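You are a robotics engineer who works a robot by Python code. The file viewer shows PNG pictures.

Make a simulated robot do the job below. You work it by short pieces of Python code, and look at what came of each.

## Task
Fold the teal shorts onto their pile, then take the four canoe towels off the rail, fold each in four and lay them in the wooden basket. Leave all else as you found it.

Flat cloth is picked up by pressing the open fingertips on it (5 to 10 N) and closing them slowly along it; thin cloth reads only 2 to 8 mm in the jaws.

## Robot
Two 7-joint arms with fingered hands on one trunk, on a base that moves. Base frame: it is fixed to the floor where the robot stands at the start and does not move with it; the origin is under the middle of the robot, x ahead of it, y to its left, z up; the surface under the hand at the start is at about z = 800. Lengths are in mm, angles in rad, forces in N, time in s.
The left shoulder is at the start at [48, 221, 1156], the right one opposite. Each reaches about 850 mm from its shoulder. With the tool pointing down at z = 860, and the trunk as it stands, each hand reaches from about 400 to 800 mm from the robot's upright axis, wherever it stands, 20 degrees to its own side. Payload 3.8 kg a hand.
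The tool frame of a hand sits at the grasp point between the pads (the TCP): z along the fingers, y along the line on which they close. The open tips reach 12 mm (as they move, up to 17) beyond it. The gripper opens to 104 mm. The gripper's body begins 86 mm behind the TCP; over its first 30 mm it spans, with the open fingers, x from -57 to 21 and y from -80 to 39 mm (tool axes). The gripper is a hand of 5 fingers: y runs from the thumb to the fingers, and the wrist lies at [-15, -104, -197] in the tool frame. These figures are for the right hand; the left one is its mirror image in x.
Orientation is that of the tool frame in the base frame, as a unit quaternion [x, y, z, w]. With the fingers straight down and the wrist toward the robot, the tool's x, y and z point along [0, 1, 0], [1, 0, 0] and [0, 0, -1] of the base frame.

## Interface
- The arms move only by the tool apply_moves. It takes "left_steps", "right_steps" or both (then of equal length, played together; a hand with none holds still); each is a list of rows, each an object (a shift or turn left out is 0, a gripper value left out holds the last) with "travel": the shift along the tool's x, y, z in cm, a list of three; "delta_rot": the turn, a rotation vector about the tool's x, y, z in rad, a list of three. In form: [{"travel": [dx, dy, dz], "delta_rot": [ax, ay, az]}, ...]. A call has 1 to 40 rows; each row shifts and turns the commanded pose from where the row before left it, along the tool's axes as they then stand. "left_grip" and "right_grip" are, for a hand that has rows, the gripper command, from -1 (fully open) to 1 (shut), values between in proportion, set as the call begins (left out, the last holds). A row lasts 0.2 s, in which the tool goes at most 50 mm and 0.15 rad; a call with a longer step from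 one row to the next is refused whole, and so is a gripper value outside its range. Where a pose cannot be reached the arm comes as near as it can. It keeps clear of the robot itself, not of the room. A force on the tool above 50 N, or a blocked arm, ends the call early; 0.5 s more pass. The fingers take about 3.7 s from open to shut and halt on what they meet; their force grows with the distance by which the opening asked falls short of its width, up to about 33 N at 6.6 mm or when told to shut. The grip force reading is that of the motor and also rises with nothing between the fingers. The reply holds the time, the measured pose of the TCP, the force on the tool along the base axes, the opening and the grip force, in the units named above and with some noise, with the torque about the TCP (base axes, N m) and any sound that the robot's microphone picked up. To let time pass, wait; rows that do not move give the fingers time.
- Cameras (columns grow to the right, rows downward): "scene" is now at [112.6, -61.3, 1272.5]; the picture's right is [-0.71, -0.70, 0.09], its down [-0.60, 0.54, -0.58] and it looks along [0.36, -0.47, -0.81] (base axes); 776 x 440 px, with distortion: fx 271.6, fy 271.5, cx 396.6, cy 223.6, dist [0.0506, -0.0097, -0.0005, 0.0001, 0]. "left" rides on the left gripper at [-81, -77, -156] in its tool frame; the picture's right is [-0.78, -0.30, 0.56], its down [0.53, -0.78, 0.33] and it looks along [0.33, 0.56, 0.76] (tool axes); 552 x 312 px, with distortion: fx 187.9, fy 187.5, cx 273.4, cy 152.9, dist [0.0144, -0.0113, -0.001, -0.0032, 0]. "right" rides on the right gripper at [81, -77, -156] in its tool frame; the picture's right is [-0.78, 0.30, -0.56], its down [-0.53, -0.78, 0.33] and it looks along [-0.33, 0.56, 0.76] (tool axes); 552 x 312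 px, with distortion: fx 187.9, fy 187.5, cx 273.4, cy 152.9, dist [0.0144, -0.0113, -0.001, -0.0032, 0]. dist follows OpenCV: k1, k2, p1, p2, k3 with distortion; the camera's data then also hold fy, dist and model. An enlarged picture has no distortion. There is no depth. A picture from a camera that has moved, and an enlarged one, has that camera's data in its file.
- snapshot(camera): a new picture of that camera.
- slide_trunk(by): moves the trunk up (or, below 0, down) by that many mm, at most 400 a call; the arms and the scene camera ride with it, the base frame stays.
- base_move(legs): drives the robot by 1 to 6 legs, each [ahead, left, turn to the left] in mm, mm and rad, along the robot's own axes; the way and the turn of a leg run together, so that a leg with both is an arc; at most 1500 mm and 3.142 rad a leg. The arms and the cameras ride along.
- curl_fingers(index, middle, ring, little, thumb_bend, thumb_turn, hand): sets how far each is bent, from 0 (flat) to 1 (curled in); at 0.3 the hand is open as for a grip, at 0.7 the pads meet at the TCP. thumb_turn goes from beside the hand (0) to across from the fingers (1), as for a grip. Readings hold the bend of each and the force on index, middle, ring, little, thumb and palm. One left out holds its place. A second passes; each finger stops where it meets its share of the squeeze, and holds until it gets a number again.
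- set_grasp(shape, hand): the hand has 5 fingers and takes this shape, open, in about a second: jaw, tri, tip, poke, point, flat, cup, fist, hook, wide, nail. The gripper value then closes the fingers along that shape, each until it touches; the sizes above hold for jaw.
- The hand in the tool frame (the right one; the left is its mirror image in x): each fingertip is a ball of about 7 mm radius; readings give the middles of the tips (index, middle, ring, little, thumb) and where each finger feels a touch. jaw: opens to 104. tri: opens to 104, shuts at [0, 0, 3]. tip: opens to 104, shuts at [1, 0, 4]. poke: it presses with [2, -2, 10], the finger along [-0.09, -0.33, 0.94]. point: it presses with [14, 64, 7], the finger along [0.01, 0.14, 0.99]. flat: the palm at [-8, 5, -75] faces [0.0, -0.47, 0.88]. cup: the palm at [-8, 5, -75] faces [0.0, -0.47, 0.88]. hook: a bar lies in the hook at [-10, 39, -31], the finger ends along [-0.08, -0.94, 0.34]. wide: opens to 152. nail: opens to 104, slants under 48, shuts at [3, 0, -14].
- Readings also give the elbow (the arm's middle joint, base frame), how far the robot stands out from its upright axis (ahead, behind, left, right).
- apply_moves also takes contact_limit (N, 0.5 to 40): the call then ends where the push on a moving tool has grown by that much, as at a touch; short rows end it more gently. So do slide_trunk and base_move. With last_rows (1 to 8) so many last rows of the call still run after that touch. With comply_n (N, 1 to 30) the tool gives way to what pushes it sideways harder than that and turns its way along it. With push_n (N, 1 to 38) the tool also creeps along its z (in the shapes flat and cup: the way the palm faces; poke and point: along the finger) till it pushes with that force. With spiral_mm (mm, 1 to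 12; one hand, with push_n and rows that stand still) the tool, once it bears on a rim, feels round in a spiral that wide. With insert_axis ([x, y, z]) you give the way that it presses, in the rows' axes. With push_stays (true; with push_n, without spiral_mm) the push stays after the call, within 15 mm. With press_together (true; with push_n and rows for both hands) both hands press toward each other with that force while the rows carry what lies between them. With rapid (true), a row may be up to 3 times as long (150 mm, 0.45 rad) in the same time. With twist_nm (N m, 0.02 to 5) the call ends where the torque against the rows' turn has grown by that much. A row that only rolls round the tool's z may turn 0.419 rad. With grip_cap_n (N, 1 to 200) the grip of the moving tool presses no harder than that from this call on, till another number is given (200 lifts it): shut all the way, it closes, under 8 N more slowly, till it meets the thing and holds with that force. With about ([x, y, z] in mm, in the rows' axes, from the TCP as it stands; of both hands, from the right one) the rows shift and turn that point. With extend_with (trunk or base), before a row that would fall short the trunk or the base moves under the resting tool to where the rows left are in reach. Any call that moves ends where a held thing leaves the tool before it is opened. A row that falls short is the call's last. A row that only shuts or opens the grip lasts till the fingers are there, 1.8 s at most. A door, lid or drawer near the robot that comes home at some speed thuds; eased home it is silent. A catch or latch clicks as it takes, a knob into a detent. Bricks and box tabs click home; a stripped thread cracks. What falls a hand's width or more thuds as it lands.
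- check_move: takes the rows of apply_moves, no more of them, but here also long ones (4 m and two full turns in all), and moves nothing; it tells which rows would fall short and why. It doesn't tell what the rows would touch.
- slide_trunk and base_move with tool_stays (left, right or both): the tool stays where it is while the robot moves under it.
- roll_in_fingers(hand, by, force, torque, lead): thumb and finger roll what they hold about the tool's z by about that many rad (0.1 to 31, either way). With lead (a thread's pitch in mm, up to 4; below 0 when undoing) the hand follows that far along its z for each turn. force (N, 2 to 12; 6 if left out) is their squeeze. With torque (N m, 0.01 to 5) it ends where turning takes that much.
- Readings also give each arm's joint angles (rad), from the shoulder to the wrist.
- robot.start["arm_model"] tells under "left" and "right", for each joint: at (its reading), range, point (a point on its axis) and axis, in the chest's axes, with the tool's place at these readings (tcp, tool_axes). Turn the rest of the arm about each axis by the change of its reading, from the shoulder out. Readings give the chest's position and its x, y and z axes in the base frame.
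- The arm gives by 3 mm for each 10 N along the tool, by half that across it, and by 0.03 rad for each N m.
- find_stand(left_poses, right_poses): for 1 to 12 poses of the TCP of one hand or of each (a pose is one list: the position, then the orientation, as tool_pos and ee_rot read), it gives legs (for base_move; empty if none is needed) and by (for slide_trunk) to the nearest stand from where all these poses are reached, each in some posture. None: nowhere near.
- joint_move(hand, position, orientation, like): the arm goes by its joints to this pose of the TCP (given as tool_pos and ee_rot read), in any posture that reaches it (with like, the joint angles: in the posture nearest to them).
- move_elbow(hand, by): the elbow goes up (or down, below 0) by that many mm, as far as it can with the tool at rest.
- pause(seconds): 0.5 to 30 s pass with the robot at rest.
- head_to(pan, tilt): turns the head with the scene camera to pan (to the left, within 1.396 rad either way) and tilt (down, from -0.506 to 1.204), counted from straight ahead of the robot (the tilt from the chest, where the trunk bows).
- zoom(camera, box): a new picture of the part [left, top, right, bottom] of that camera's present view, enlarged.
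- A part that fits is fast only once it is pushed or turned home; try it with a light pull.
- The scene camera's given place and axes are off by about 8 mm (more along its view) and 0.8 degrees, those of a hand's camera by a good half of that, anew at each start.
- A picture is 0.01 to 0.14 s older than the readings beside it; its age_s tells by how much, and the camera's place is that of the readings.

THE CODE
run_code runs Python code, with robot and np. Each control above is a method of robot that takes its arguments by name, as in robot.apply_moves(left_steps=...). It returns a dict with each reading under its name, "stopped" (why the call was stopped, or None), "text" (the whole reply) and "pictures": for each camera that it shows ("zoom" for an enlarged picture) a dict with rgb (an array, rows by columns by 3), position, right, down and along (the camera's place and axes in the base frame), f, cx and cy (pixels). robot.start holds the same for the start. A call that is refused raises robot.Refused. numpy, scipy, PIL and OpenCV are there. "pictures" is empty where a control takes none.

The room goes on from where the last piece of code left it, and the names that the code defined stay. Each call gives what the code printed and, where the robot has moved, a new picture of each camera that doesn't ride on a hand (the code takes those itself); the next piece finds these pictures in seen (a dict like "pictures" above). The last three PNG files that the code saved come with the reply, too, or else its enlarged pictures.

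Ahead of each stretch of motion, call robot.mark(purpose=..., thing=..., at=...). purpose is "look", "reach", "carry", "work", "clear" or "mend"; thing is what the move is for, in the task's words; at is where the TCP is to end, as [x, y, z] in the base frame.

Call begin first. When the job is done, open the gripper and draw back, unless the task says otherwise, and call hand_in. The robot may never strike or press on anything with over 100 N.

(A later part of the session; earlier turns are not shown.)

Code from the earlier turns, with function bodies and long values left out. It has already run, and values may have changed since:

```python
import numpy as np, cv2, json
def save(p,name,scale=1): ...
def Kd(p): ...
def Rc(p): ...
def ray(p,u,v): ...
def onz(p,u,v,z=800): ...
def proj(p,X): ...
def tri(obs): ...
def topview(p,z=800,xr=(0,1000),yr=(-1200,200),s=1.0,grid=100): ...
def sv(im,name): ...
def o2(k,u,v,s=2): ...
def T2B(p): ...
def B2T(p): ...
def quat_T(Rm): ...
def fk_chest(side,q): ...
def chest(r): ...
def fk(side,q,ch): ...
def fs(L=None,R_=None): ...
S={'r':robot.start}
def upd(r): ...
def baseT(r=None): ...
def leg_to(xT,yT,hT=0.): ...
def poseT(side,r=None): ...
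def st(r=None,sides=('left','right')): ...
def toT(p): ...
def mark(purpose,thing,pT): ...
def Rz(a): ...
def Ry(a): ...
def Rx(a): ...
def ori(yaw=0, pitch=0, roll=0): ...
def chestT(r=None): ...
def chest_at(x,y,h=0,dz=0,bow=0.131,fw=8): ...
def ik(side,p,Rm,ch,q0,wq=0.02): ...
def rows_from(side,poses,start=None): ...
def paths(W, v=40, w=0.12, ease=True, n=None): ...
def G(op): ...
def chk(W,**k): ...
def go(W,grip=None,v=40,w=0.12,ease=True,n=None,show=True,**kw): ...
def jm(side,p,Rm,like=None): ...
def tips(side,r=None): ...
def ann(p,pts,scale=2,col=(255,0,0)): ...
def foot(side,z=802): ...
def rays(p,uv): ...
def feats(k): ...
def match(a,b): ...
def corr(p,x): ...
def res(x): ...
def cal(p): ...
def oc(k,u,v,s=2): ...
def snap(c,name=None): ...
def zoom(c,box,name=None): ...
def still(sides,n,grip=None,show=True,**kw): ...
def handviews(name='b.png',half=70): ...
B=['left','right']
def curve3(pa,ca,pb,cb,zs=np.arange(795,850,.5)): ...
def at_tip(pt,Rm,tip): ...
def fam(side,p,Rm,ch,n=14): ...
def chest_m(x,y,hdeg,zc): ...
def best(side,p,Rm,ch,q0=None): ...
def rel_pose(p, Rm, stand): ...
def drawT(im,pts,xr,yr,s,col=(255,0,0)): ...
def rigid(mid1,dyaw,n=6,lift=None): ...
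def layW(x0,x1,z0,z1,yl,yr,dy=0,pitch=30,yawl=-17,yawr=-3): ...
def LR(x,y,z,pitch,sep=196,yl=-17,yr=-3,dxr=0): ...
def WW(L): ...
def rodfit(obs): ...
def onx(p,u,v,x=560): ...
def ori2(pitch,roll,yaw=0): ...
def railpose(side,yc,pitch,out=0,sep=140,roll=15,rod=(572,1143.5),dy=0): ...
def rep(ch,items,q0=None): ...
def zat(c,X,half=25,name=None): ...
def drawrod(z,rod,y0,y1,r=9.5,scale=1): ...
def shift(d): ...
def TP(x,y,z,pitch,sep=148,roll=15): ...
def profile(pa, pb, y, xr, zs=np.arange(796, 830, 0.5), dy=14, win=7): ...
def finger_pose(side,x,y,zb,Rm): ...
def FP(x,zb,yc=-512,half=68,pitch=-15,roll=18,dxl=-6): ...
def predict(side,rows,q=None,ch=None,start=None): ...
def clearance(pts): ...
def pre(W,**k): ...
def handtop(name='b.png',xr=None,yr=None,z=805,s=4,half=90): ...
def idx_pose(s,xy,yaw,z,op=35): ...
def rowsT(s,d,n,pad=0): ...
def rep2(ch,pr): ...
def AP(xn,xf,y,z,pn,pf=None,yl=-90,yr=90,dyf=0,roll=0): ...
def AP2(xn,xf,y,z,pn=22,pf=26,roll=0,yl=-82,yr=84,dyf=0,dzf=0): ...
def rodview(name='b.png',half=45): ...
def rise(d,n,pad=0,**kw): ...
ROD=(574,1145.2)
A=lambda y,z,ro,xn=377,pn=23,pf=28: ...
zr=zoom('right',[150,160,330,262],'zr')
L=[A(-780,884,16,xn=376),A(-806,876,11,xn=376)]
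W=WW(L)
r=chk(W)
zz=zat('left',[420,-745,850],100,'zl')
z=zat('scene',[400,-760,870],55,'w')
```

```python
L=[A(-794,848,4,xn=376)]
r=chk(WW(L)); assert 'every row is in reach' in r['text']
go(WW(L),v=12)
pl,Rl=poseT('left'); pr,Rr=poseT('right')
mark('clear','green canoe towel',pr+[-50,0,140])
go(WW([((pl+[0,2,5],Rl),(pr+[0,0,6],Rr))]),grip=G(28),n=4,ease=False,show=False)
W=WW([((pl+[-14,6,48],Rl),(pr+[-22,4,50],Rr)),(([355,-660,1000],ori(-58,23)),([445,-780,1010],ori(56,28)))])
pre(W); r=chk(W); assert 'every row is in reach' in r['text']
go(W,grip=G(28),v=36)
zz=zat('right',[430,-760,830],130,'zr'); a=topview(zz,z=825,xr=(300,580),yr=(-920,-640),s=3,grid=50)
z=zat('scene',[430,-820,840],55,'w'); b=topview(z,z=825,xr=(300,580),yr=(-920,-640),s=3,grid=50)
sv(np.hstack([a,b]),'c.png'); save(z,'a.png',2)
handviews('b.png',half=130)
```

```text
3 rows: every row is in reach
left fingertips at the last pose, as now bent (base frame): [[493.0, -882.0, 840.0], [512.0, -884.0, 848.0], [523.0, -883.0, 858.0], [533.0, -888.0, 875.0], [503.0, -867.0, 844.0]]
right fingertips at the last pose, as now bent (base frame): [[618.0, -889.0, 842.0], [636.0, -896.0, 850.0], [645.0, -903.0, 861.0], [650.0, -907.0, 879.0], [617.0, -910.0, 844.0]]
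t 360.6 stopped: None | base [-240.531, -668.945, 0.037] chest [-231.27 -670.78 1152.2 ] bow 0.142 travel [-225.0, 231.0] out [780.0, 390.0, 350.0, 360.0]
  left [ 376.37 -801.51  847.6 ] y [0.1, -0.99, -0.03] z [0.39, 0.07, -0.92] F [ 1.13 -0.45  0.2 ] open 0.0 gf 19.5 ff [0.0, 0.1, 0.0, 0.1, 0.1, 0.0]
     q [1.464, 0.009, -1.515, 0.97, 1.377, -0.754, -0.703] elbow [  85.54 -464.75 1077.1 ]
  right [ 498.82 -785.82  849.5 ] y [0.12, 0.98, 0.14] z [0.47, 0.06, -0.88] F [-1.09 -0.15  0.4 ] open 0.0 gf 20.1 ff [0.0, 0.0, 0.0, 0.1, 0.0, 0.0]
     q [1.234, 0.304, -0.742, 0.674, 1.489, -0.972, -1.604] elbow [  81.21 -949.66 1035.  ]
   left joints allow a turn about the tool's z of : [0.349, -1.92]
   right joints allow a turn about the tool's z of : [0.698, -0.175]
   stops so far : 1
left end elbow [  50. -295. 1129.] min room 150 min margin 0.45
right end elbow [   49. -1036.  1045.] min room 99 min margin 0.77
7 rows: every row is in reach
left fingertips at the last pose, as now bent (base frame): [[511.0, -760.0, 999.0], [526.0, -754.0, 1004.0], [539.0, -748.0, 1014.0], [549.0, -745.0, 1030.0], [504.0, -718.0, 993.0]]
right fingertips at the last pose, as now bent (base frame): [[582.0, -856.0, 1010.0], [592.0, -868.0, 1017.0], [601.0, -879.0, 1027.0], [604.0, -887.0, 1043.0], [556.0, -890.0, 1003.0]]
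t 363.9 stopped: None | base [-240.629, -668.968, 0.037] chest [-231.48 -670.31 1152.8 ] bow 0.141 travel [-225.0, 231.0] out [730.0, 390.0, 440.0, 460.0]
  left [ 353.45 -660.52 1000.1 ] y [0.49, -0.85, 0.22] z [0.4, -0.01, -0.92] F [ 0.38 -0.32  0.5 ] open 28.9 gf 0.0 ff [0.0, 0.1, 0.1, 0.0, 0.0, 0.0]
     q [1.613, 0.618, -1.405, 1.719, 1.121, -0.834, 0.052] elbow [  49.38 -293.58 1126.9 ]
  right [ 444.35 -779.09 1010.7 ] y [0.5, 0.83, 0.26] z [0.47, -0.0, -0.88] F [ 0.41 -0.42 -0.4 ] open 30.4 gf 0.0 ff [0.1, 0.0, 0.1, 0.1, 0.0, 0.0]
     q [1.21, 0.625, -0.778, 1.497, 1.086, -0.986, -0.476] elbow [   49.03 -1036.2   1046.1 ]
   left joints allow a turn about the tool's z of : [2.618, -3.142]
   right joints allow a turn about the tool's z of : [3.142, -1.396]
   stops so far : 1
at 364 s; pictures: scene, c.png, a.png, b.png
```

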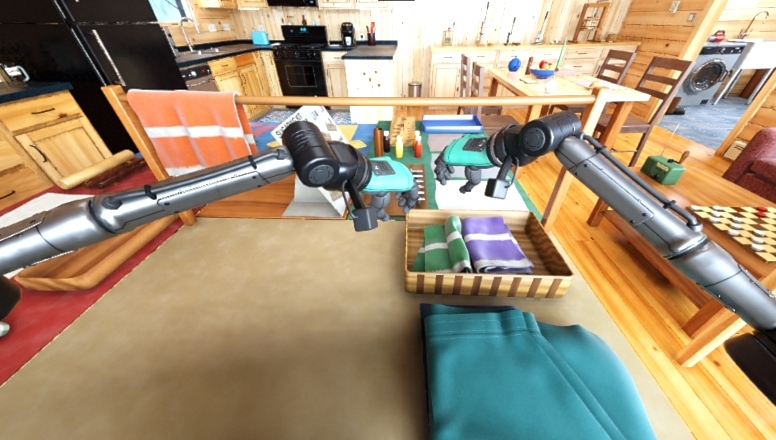

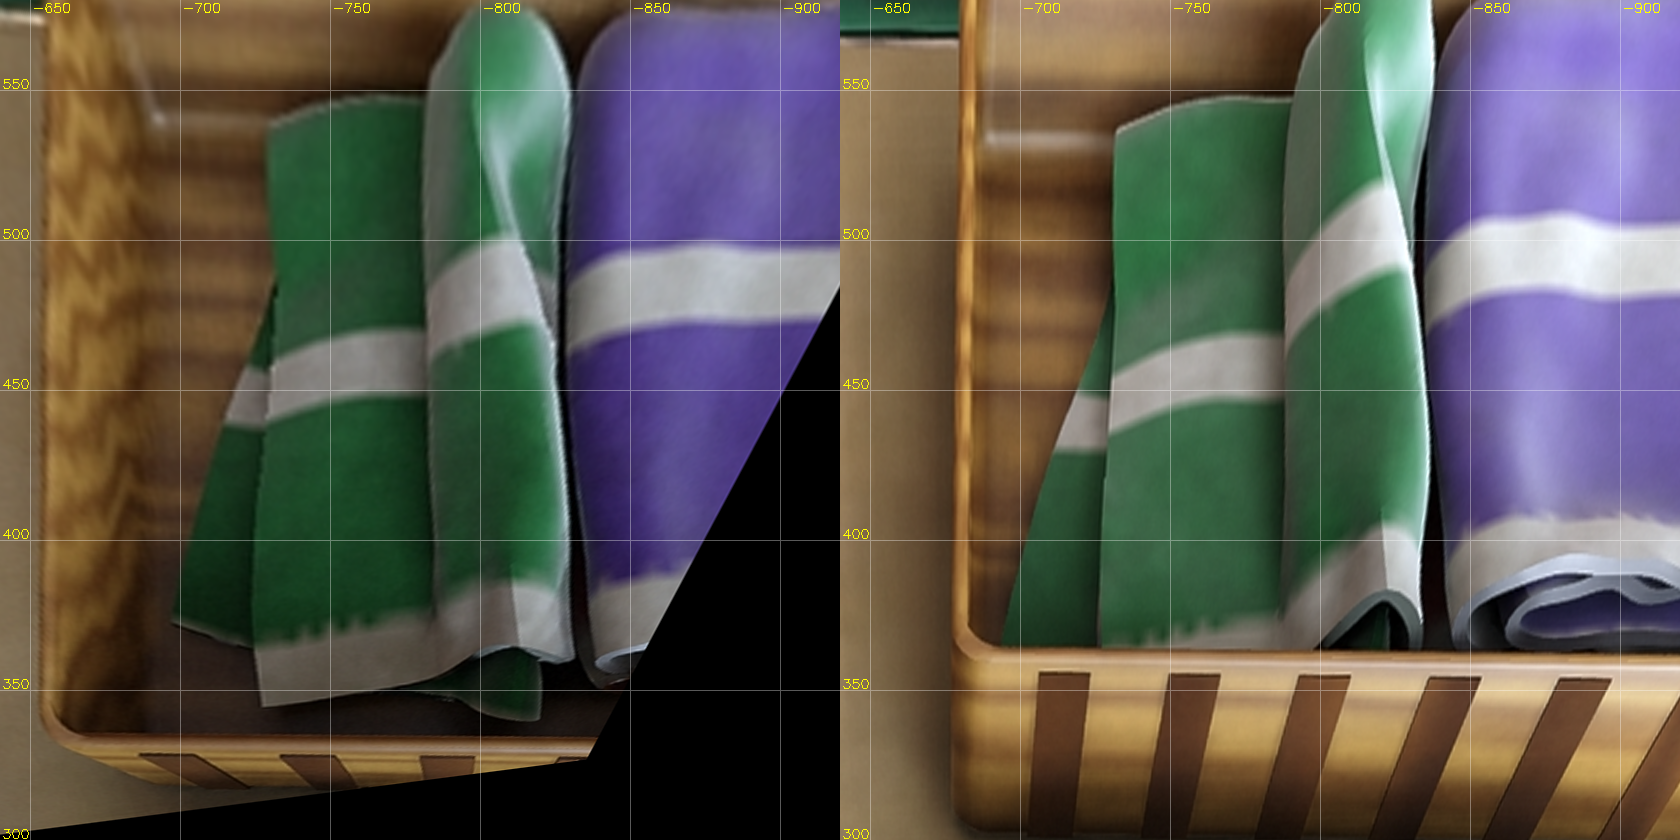

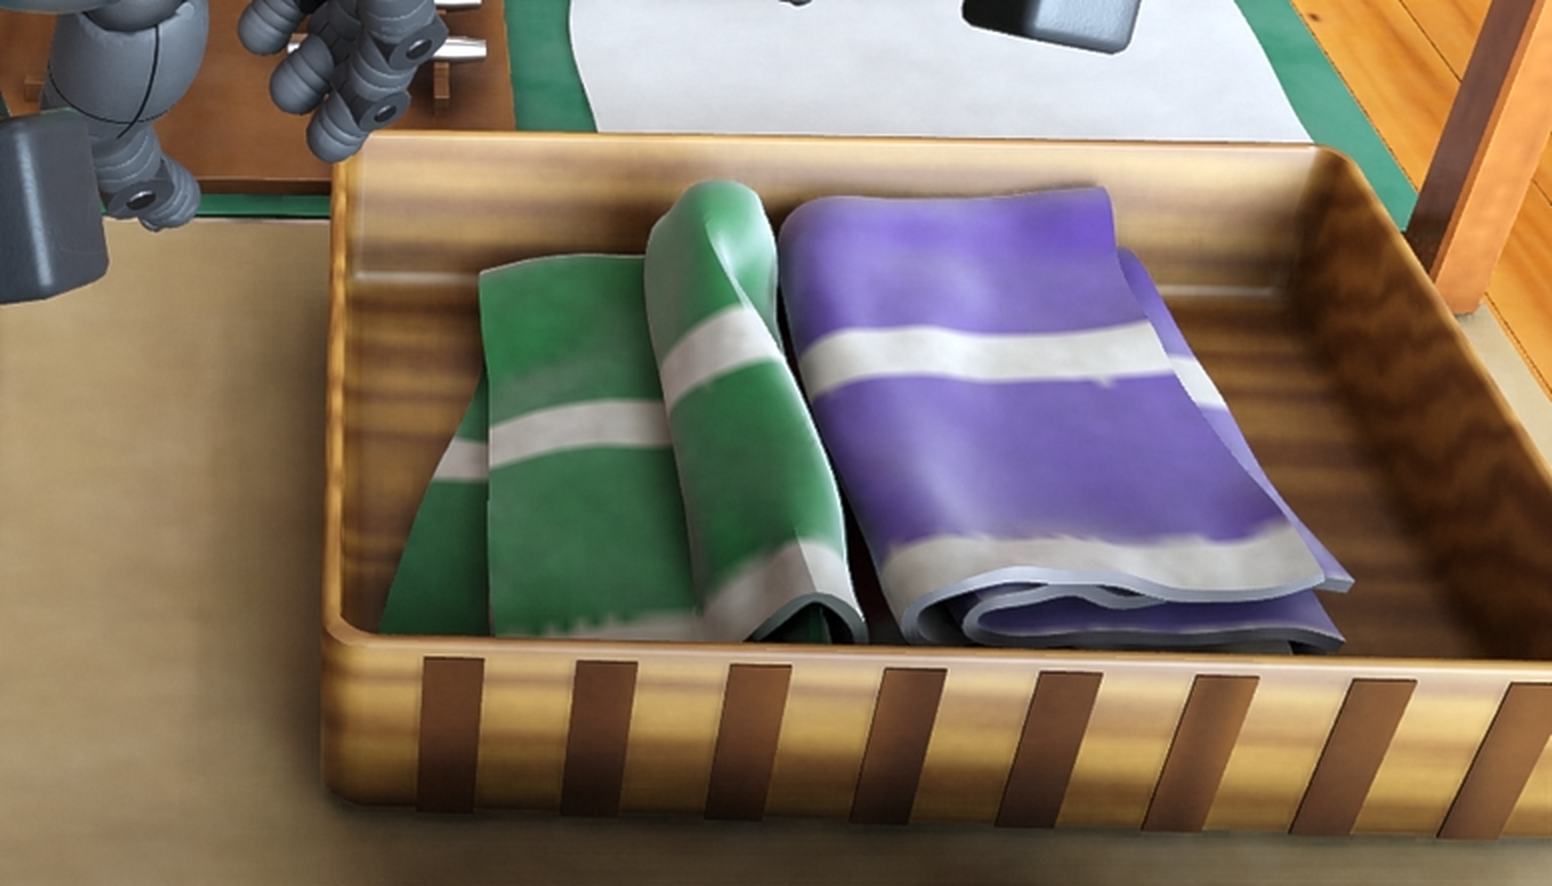

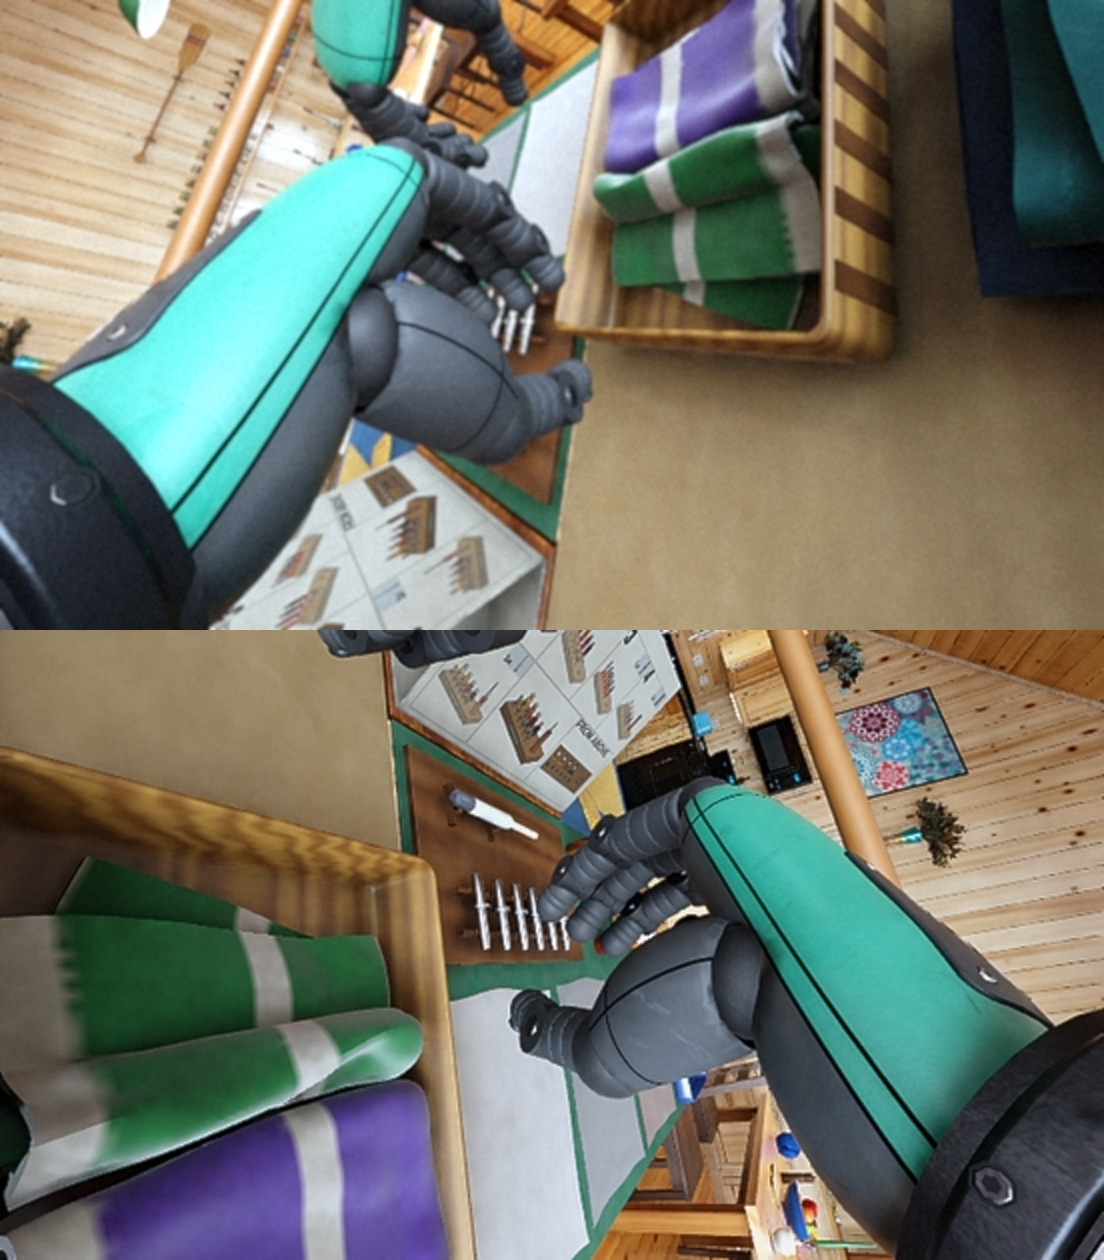

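```python
RS=ori(0,2)
W=WW([(([365,-590,1070],ori(-40,25,-4)),([445,-752,925],ori(12,8))),(([385,-545,1130],ori(-22,28,-8)),([445,-746,843],RS))])
pre(W); r=chk(W); assert 'every row is in reach' in r['text']
mark('mend','green canoe towel: smooth the fold',W['right'][-1][0])
go(W,grip={'left':G(52),'right':G(80)},v=30,w=0.13,show=False)
still(['right'],8,push_n=3)
print(tips('right').round(0))
z=zat('scene',[430,-790,860],55,'w'); save(z,'a.png',2)
save(snap('right','sr'),'c.png',2)
```

```text
left end elbow [   7. -239. 1147.] min room 257 min margin 0.66
right end elbow [  64. -946. 1001.] min room 68 min margin 0.70
11 rows: every row is in reach
left fingertips at the last pose, as now bent (base frame): [[580.0, -650.0, 1137.0], [589.0, -636.0, 1137.0], [596.0, -621.0, 1142.0], [602.0, -607.0, 1155.0], [551.0, -624.0, 1117.0]]
right fingertips at the last pose, as now bent (base frame): [[599.0, -842.0, 839.0], [595.0, -859.0, 839.0], [592.0, -876.0, 843.0], [590.0, -889.0, 855.0], [556.0, -838.0, 839.0]]
t 369.1 stopped: None | base [-240.629, -668.968, 0.037] chest [-231.6  -670.24 1153.  ] bow 0.141 travel [-225.0, 231.0] out [760.0, 390.0, 500.0, 360.0]
  right [ 445.27 -747.13  832.4 ] y [1.0, 0.0, 0.03] z [0.03, -0.01, -1.0] F [ 0.05 -0.19  0.2 ] open 77.5 gf 0.1 ff [0.0, 0.0, 0.1, 0.0, 0.0, 0.0]
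     q [1.096, 0.293, -0.887, 1.182, 0.414, -1.189, 0.707] elbow [  62.28 -943.83  998.1 ]
   left_mean force : [0.04, 0.12, 0.34]
   right_mean force : [0.16, -0.27, -0.06]
   right joints allow a turn about the tool's z of : [1.047, -1.222]
   stops so far : 1
[[ 492. -741.  830.]
 [ 492. -758.  830.]
 [ 492. -775.  834.]
 [ 492. -790.  850.]
 [ 397. -747.  828.]]
at 369 s; pictures: scene, a.png, c.png
```

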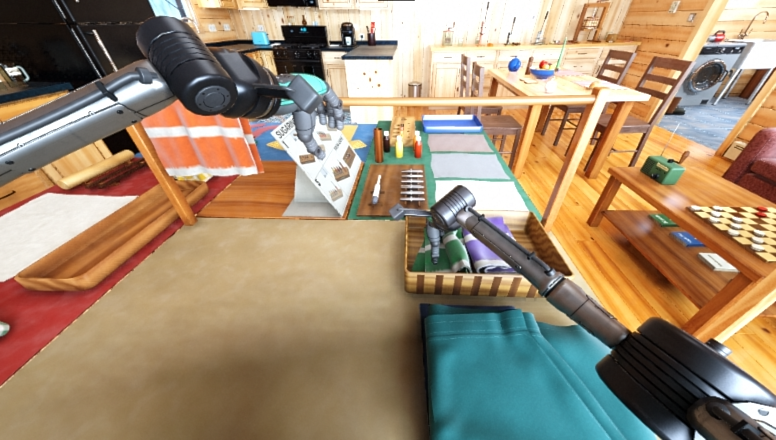

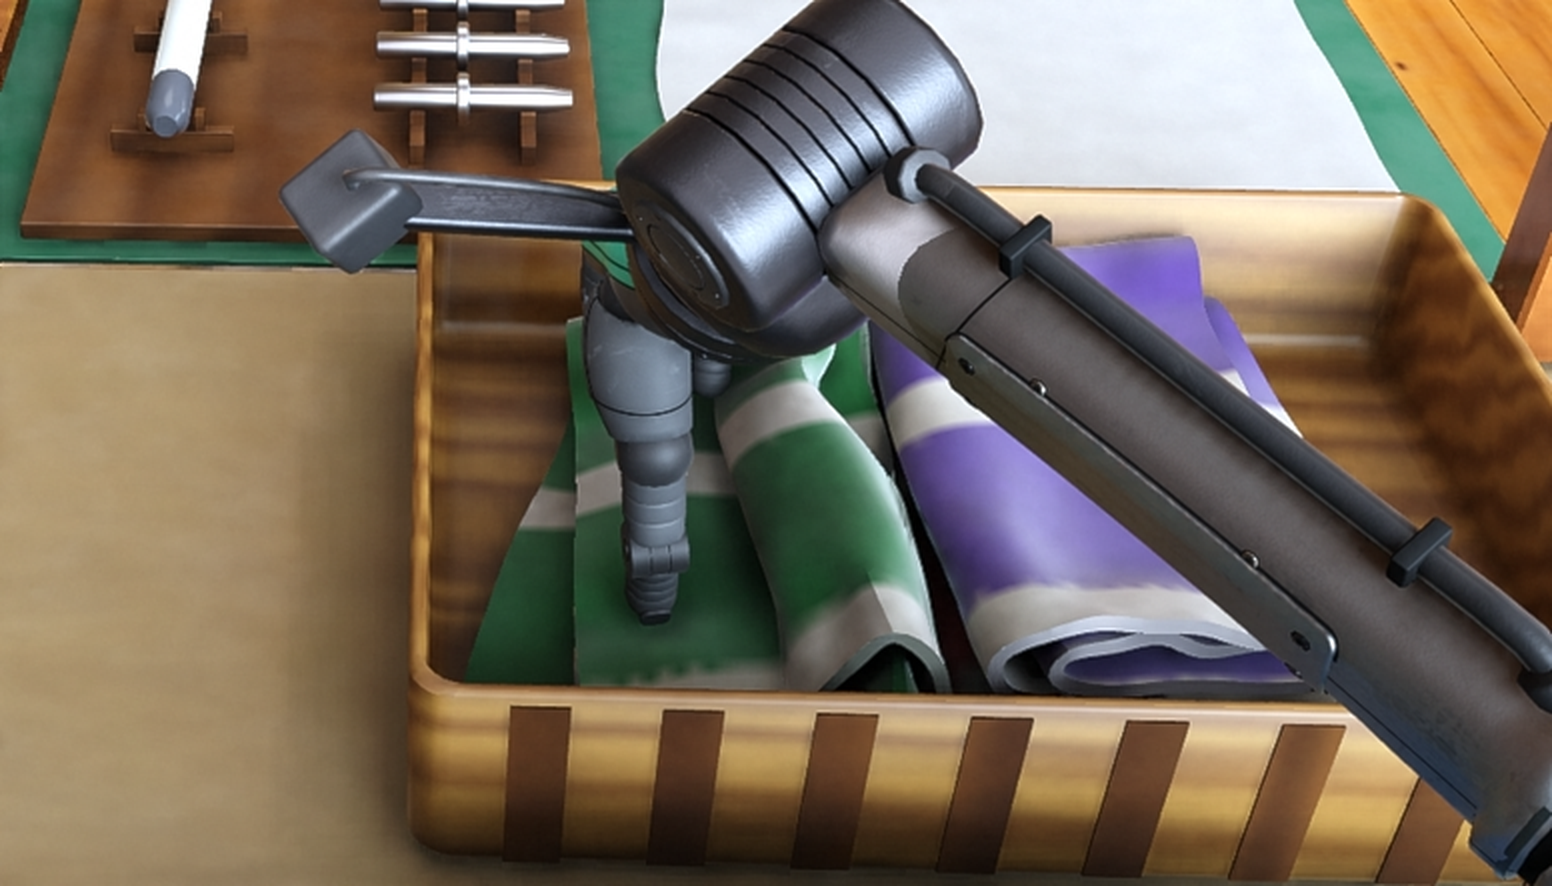

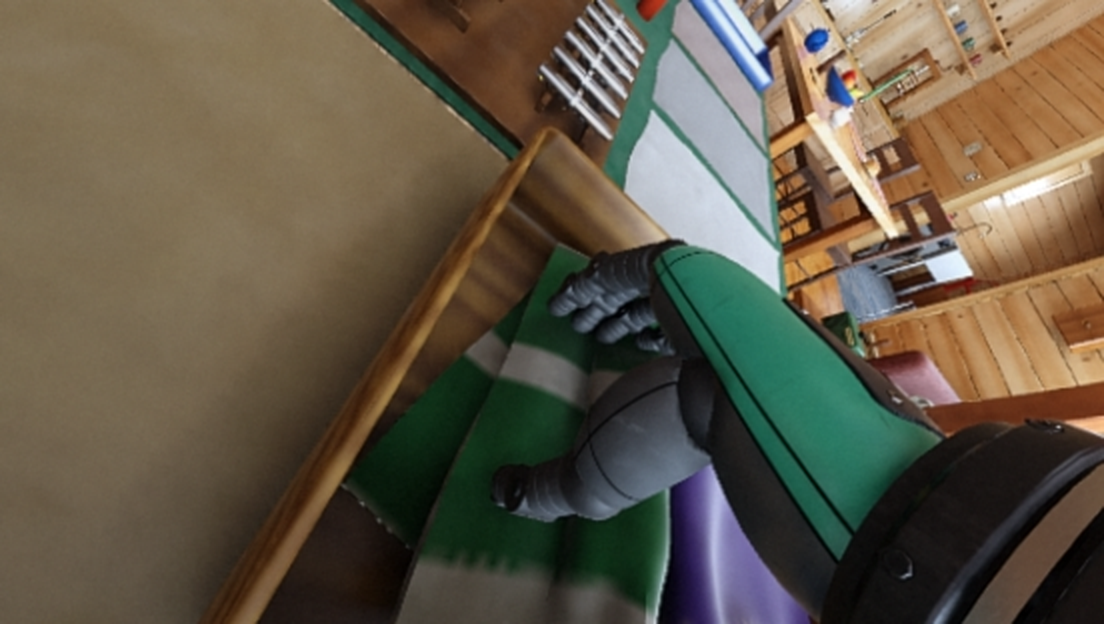

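```python
still(['right'],5,push_n=3.5)
r=upd(robot.apply_moves(right_steps=rowsT('right',(0,27,0),7,0),push_n=2.5)); st(sides=['right'])
z=zat('scene',[430,-790,860],55,'w'); save(z,'a.png',2)
save(snap('right','sr'),'c.png',2)
```

```text
t 370.4 stopped: None | base [-240.531, -668.945, 0.037] chest [-231.7  -670.26 1153.  ] bow 0.140 travel [-225.0, 231.0] out [760.0, 390.0, 500.0, 360.0]
  right [ 445.17 -747.15  828.3 ] y [1.0, 0.0, 0.03] z [0.03, -0.01, -1.0] F [ 0.23 -0.56  2.2 ] open 81.7 gf 0.0 ff [0.1, 0.1, 0.1, 0.0, 0.0, 0.0]
     q [1.091, 0.29, -0.888, 1.175, 0.408, -1.18, 0.707] elbow [  60.93 -942.92  996.  ]
   left_mean force : [0.04, 0.11, 0.35]
   right_mean force : [-0.01, -0.25, 1.19]
   right joints allow a turn about the tool's z of : [1.047, -1.222]
   stops so far : 1
t 372.3 stopped: None | base [-240.531, -668.945, 0.037] chest [-231.79 -670.28 1153.  ] bow 0.140 travel [-225.0, 231.0] out [750.0, 390.0, 500.0, 350.0]
  right [ 444.76 -720.03  826.3 ] y [1.0, 0.0, 0.03] z [0.03, -0.01, -1.0] F [ 0.18 -1.19  1.1 ] open 56.2 gf 1.0 ff [0.0, 0.0, 0.0, 0.0, 0.0, 0.0]
     q [1.108, 0.222, -0.904, 1.122, 0.377, -1.183, 0.733] elbow [  65.56 -923.24  997.9 ]
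   right joints allow a turn about the tool's z of : [0.873, -1.222]
   stops so far : 1
at 372 s; pictures: scene, a.png, c.png
```

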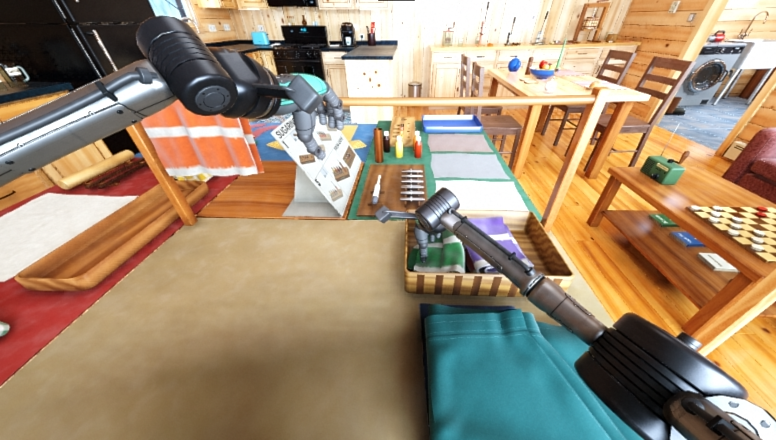

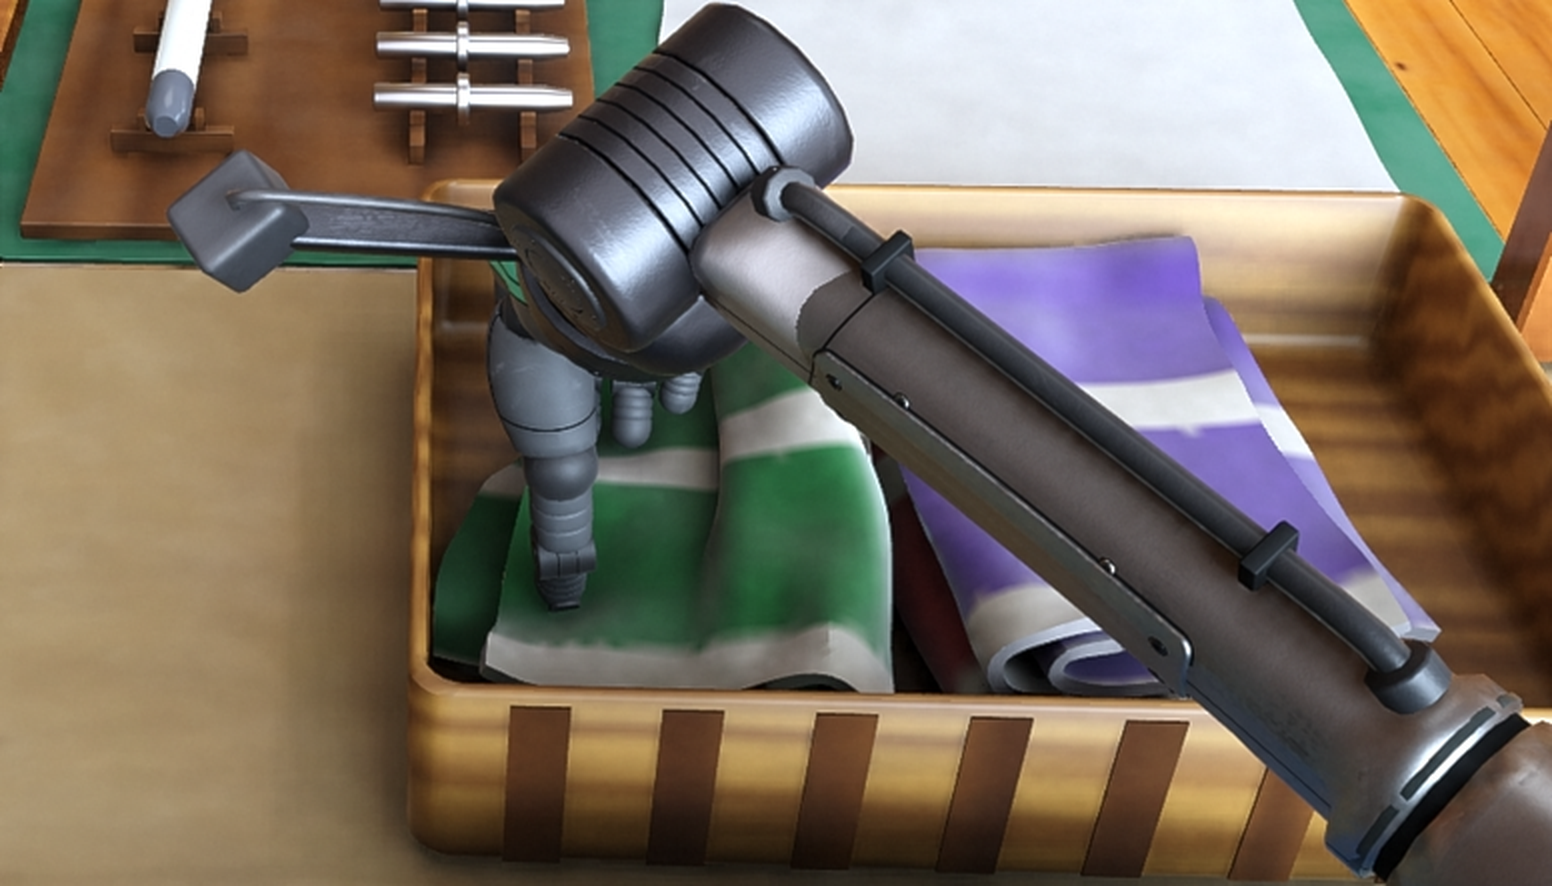

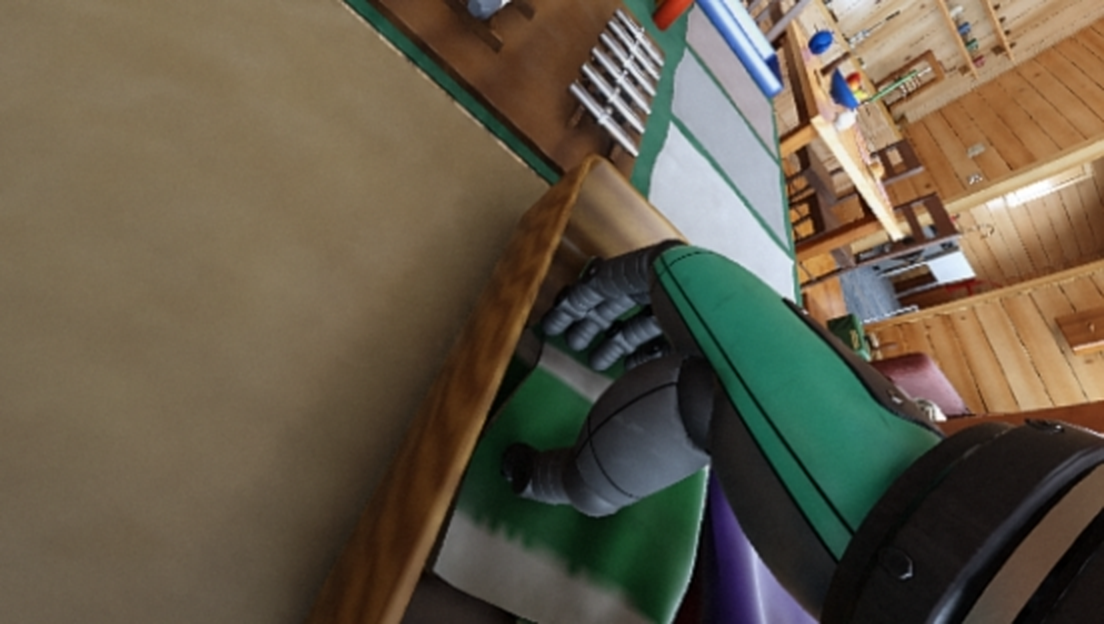

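```python
print(np.array(S['r']['right_fingertips']))
still(['right'],4,grip=G(82))
pr,Rr=poseT('right')
W={'right':[(pr+[0,-3,30],Rr),([440,-735,950],ori(0,12,4)),([425,-700,1100],ori(0,26,12))]}
pre(W); r=chk(W); assert 'every row is in reach' in r['text']
mark('clear','green canoe towel',W['right'][-1][0])
go(W,v=34)
z=zat('scene',[430,-820,840],55,'w'); save(z,'a.png',2)
zz=zat('right',[430,-760,830],70,'zr'); a=topview(zz,z=825,xr=(300,580),yr=(-920,-640),s=3,grid=50)
b=topview(z,z=825,xr=(300,580),yr=(-920,-640),s=3,grid=50)
sv(np.hstack([a,b]),'c.png')
```

```text
[[  6.1  34.6   4.4]
 [-10.3  34.7   3.8]
 [-28.1  30.6   0.4]
 [-42.1  32.  -11.8]
 [ -1.1 -38.3   2.9]]
t 375.0 stopped: None | base [-240.554, -668.848, 0.037] chest [-231.72 -670.16 1153.  ] bow 0.140 travel [-225.0, 231.0] out [750.0, 390.0, 500.0, 350.0]
  right [ 445.27 -720.43  825.5 ] y [1.0, 0.0, 0.03] z [0.03, -0.01, -1.0] F [0.51 0.02 1.4 ] open 47.1 gf 0.6 ff [0.1, 0.0, 0.1, 0.1, 0.1, 0.0]
     q [1.107, 0.222, -0.904, 1.121, 0.377, -1.18, 0.733] elbow [  65.56 -923.24  997.9 ]
   left_mean force : [0.06, 0.14, 0.35]
   right_mean force : [0.16, -0.65, 1.14]
   right joints allow a turn about the tool's z of : [0.873, -1.222]
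   stops so far : 1
right end elbow [  80. -959. 1041.] min room 70 min margin 0.61
9 rows: every row is in reach
right fingertips at the last pose, as now bent (base frame): [[598.0, -796.0, 1111.0], [593.0, -812.0, 1107.0], [585.0, -826.0, 1104.0], [576.0, -842.0, 1113.0], [543.0, -783.0, 1084.0]]
t 377.4 stopped: None | base [-240.652, -668.87, 0.037] chest [-231.6  -670.24 1153.  ] bow 0.141 travel [-226.0, 231.0] out [720.0, 390.0, 500.0, 380.0]
  right [ 423.94 -700.88 1098.9 ] y [0.9, -0.09, 0.43] z [0.44, 0.19, -0.88] F [-0.01 -0.41 -0.5 ] open 81.3 gf 0.1 ff [0.0, 0.1, 0.1, 0.0, 0.1, 0.0]
     q [1.241, 0.342, -0.74, 1.677, 0.298, -1.396, 0.935] elbow [  79.29 -960.28 1039.9 ]
   right joints allow a turn about the tool's z of : [1.222, -2.269]
   stops so far : 1
at 377 s; pictures: scene, a.png, c.png
```

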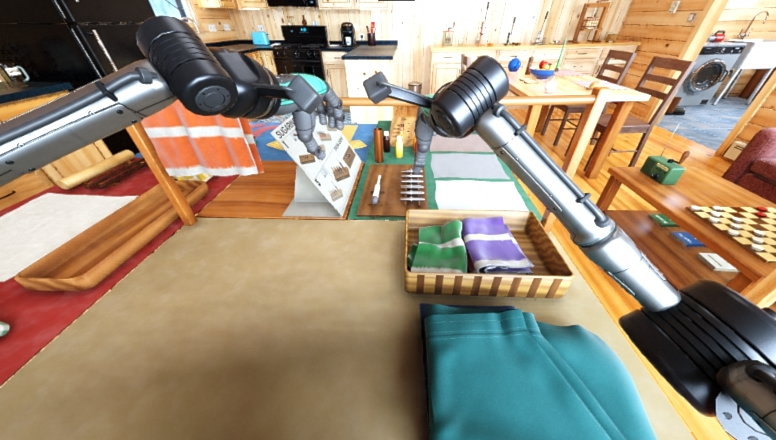

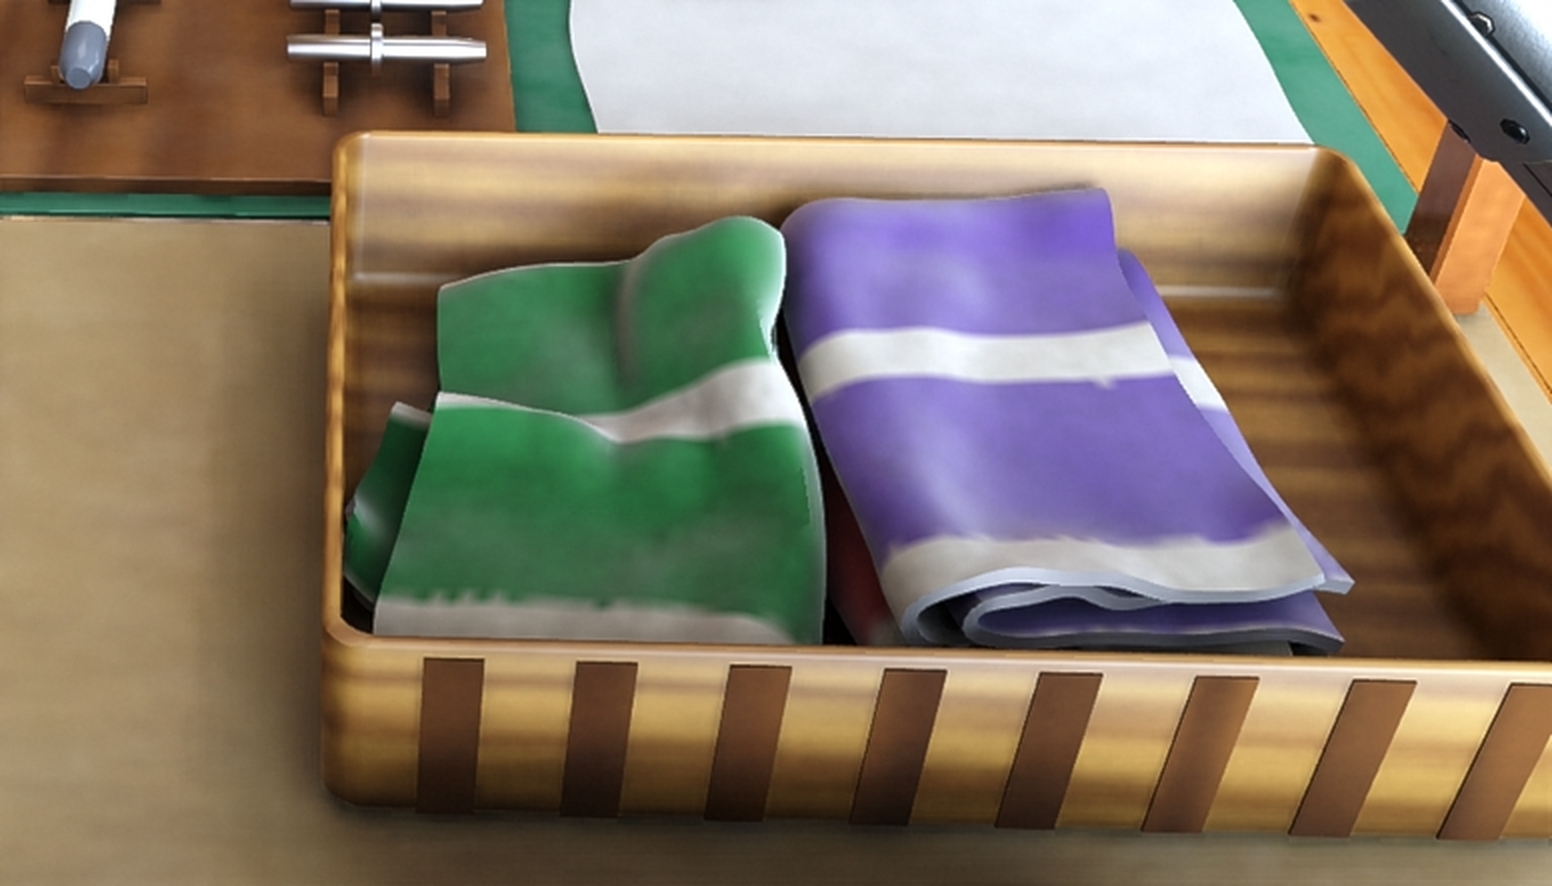

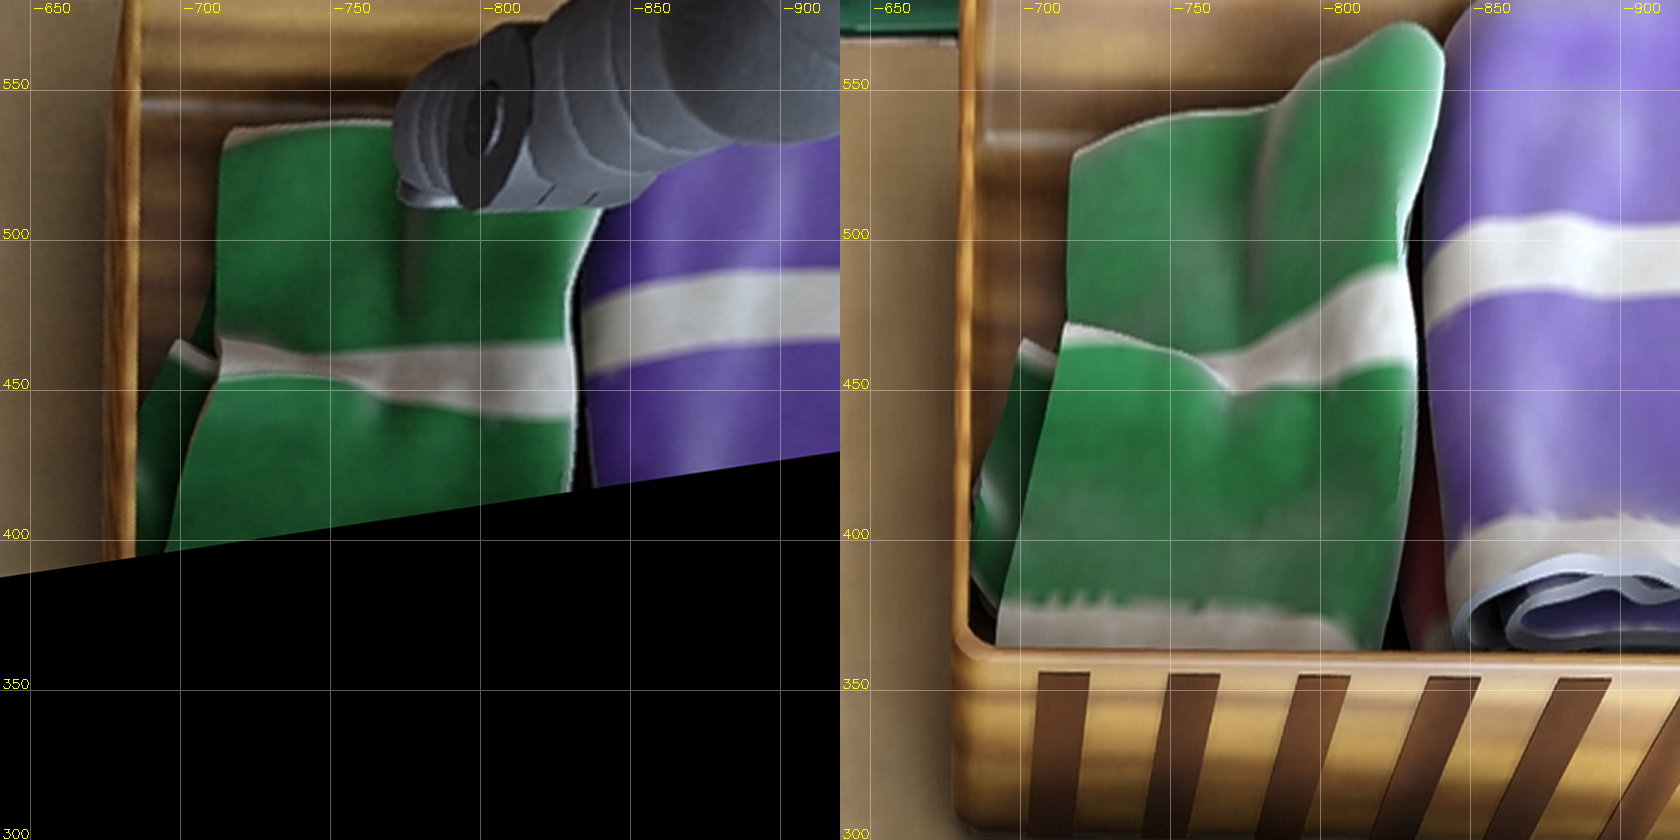

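```python
stand=(-256,-248,0); yc=-194
pg=[rel_pose(*railpose(s,yc,30,88,rod=ROD,sep=138),stand) for s in B]
mid=((pg[0][0]+[-70,0,-22],ori2(29,-12,-8)),(pg[1][0]+[-60,-8,-22],pg[1][1]))
W=WW([mid,(pg[0],pg[1])]); print(pg[0][0],pg[1][0]); pre(W); r=chk(W)
assert 'every row is in reach' in r['text']
mark('reach','orange canoe towel',railpose('right',yc,30,88,rod=ROD,sep=138)[0])
go(W,grip=G(52),v=40,show=False)
upd(robot.base_move(legs=[leg_to(stand[0],stand[1],0)])); st()
z=zoom('scene',[260,50,500,200],'wp'); save(z,'c.png',2)
handviews('b.png',half=110)
```

```text
[ 538.34 -517.34 1224.87] [ 543.37 -655.25 1224.87]
left end elbow [  73. -351. 1196.] min room 283 min margin 0.74
right end elbow [ 106. -861. 1176.] min room 119 min margin 0.40
6 rows: every row is in reach
left fingertips at the last pose, as now bent (base frame): [[748.0, -652.0, 1240.0], [754.0, -637.0, 1236.0], [757.0, -620.0, 1236.0], [759.0, -602.0, 1244.0], [693.0, -635.0, 1206.0]]
right fingertips at the last pose, as now bent (base frame): [[737.0, -777.0, 1249.0], [736.0, -794.0, 1245.0], [734.0, -811.0, 1243.0], [725.0, -827.0, 1254.0], [654.0, -767.0, 1199.0]]
t 382.4 stopped: None | base [-254.451, -251.587, -0.003] chest [-245.78 -252.22 1153.  ] bow 0.141 travel [-226.0, 231.0] out [830.0, 390.0, 390.0, 320.0]
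  left [ 529.22 -129.21 1224.8 ] y [0.86, 0.0, 0.5] z [0.49, -0.26, -0.83] F [0.19 0.05 0.2 ] open 50.5 gf 0.1 ff [0.1, 0.1, 0.0, 0.0, 0.1, 0.1]
     q [1.834, 0.398, -1.129, 0.925, 1.011, -0.873, 0.578] elbow [  71.36   54.85 1195.  ]
  right [ 528.93 -267.64 1226.1 ] y [0.86, -0.0, 0.5] z [0.49, 0.25, -0.84] F [ 0.24 -0.15 -0.3 ] open 51.3 gf 0.0 ff [0.1, 0.0, 0.0, 0.0, 0.1, 0.0]
     q [1.723, -0.009, -0.656, 0.738, 0.482, -0.988, 0.541] elbow [  84.04 -454.83 1174.9 ]
   stops so far : 1
at 382 s; pictures: scene, c.png, b.png
```

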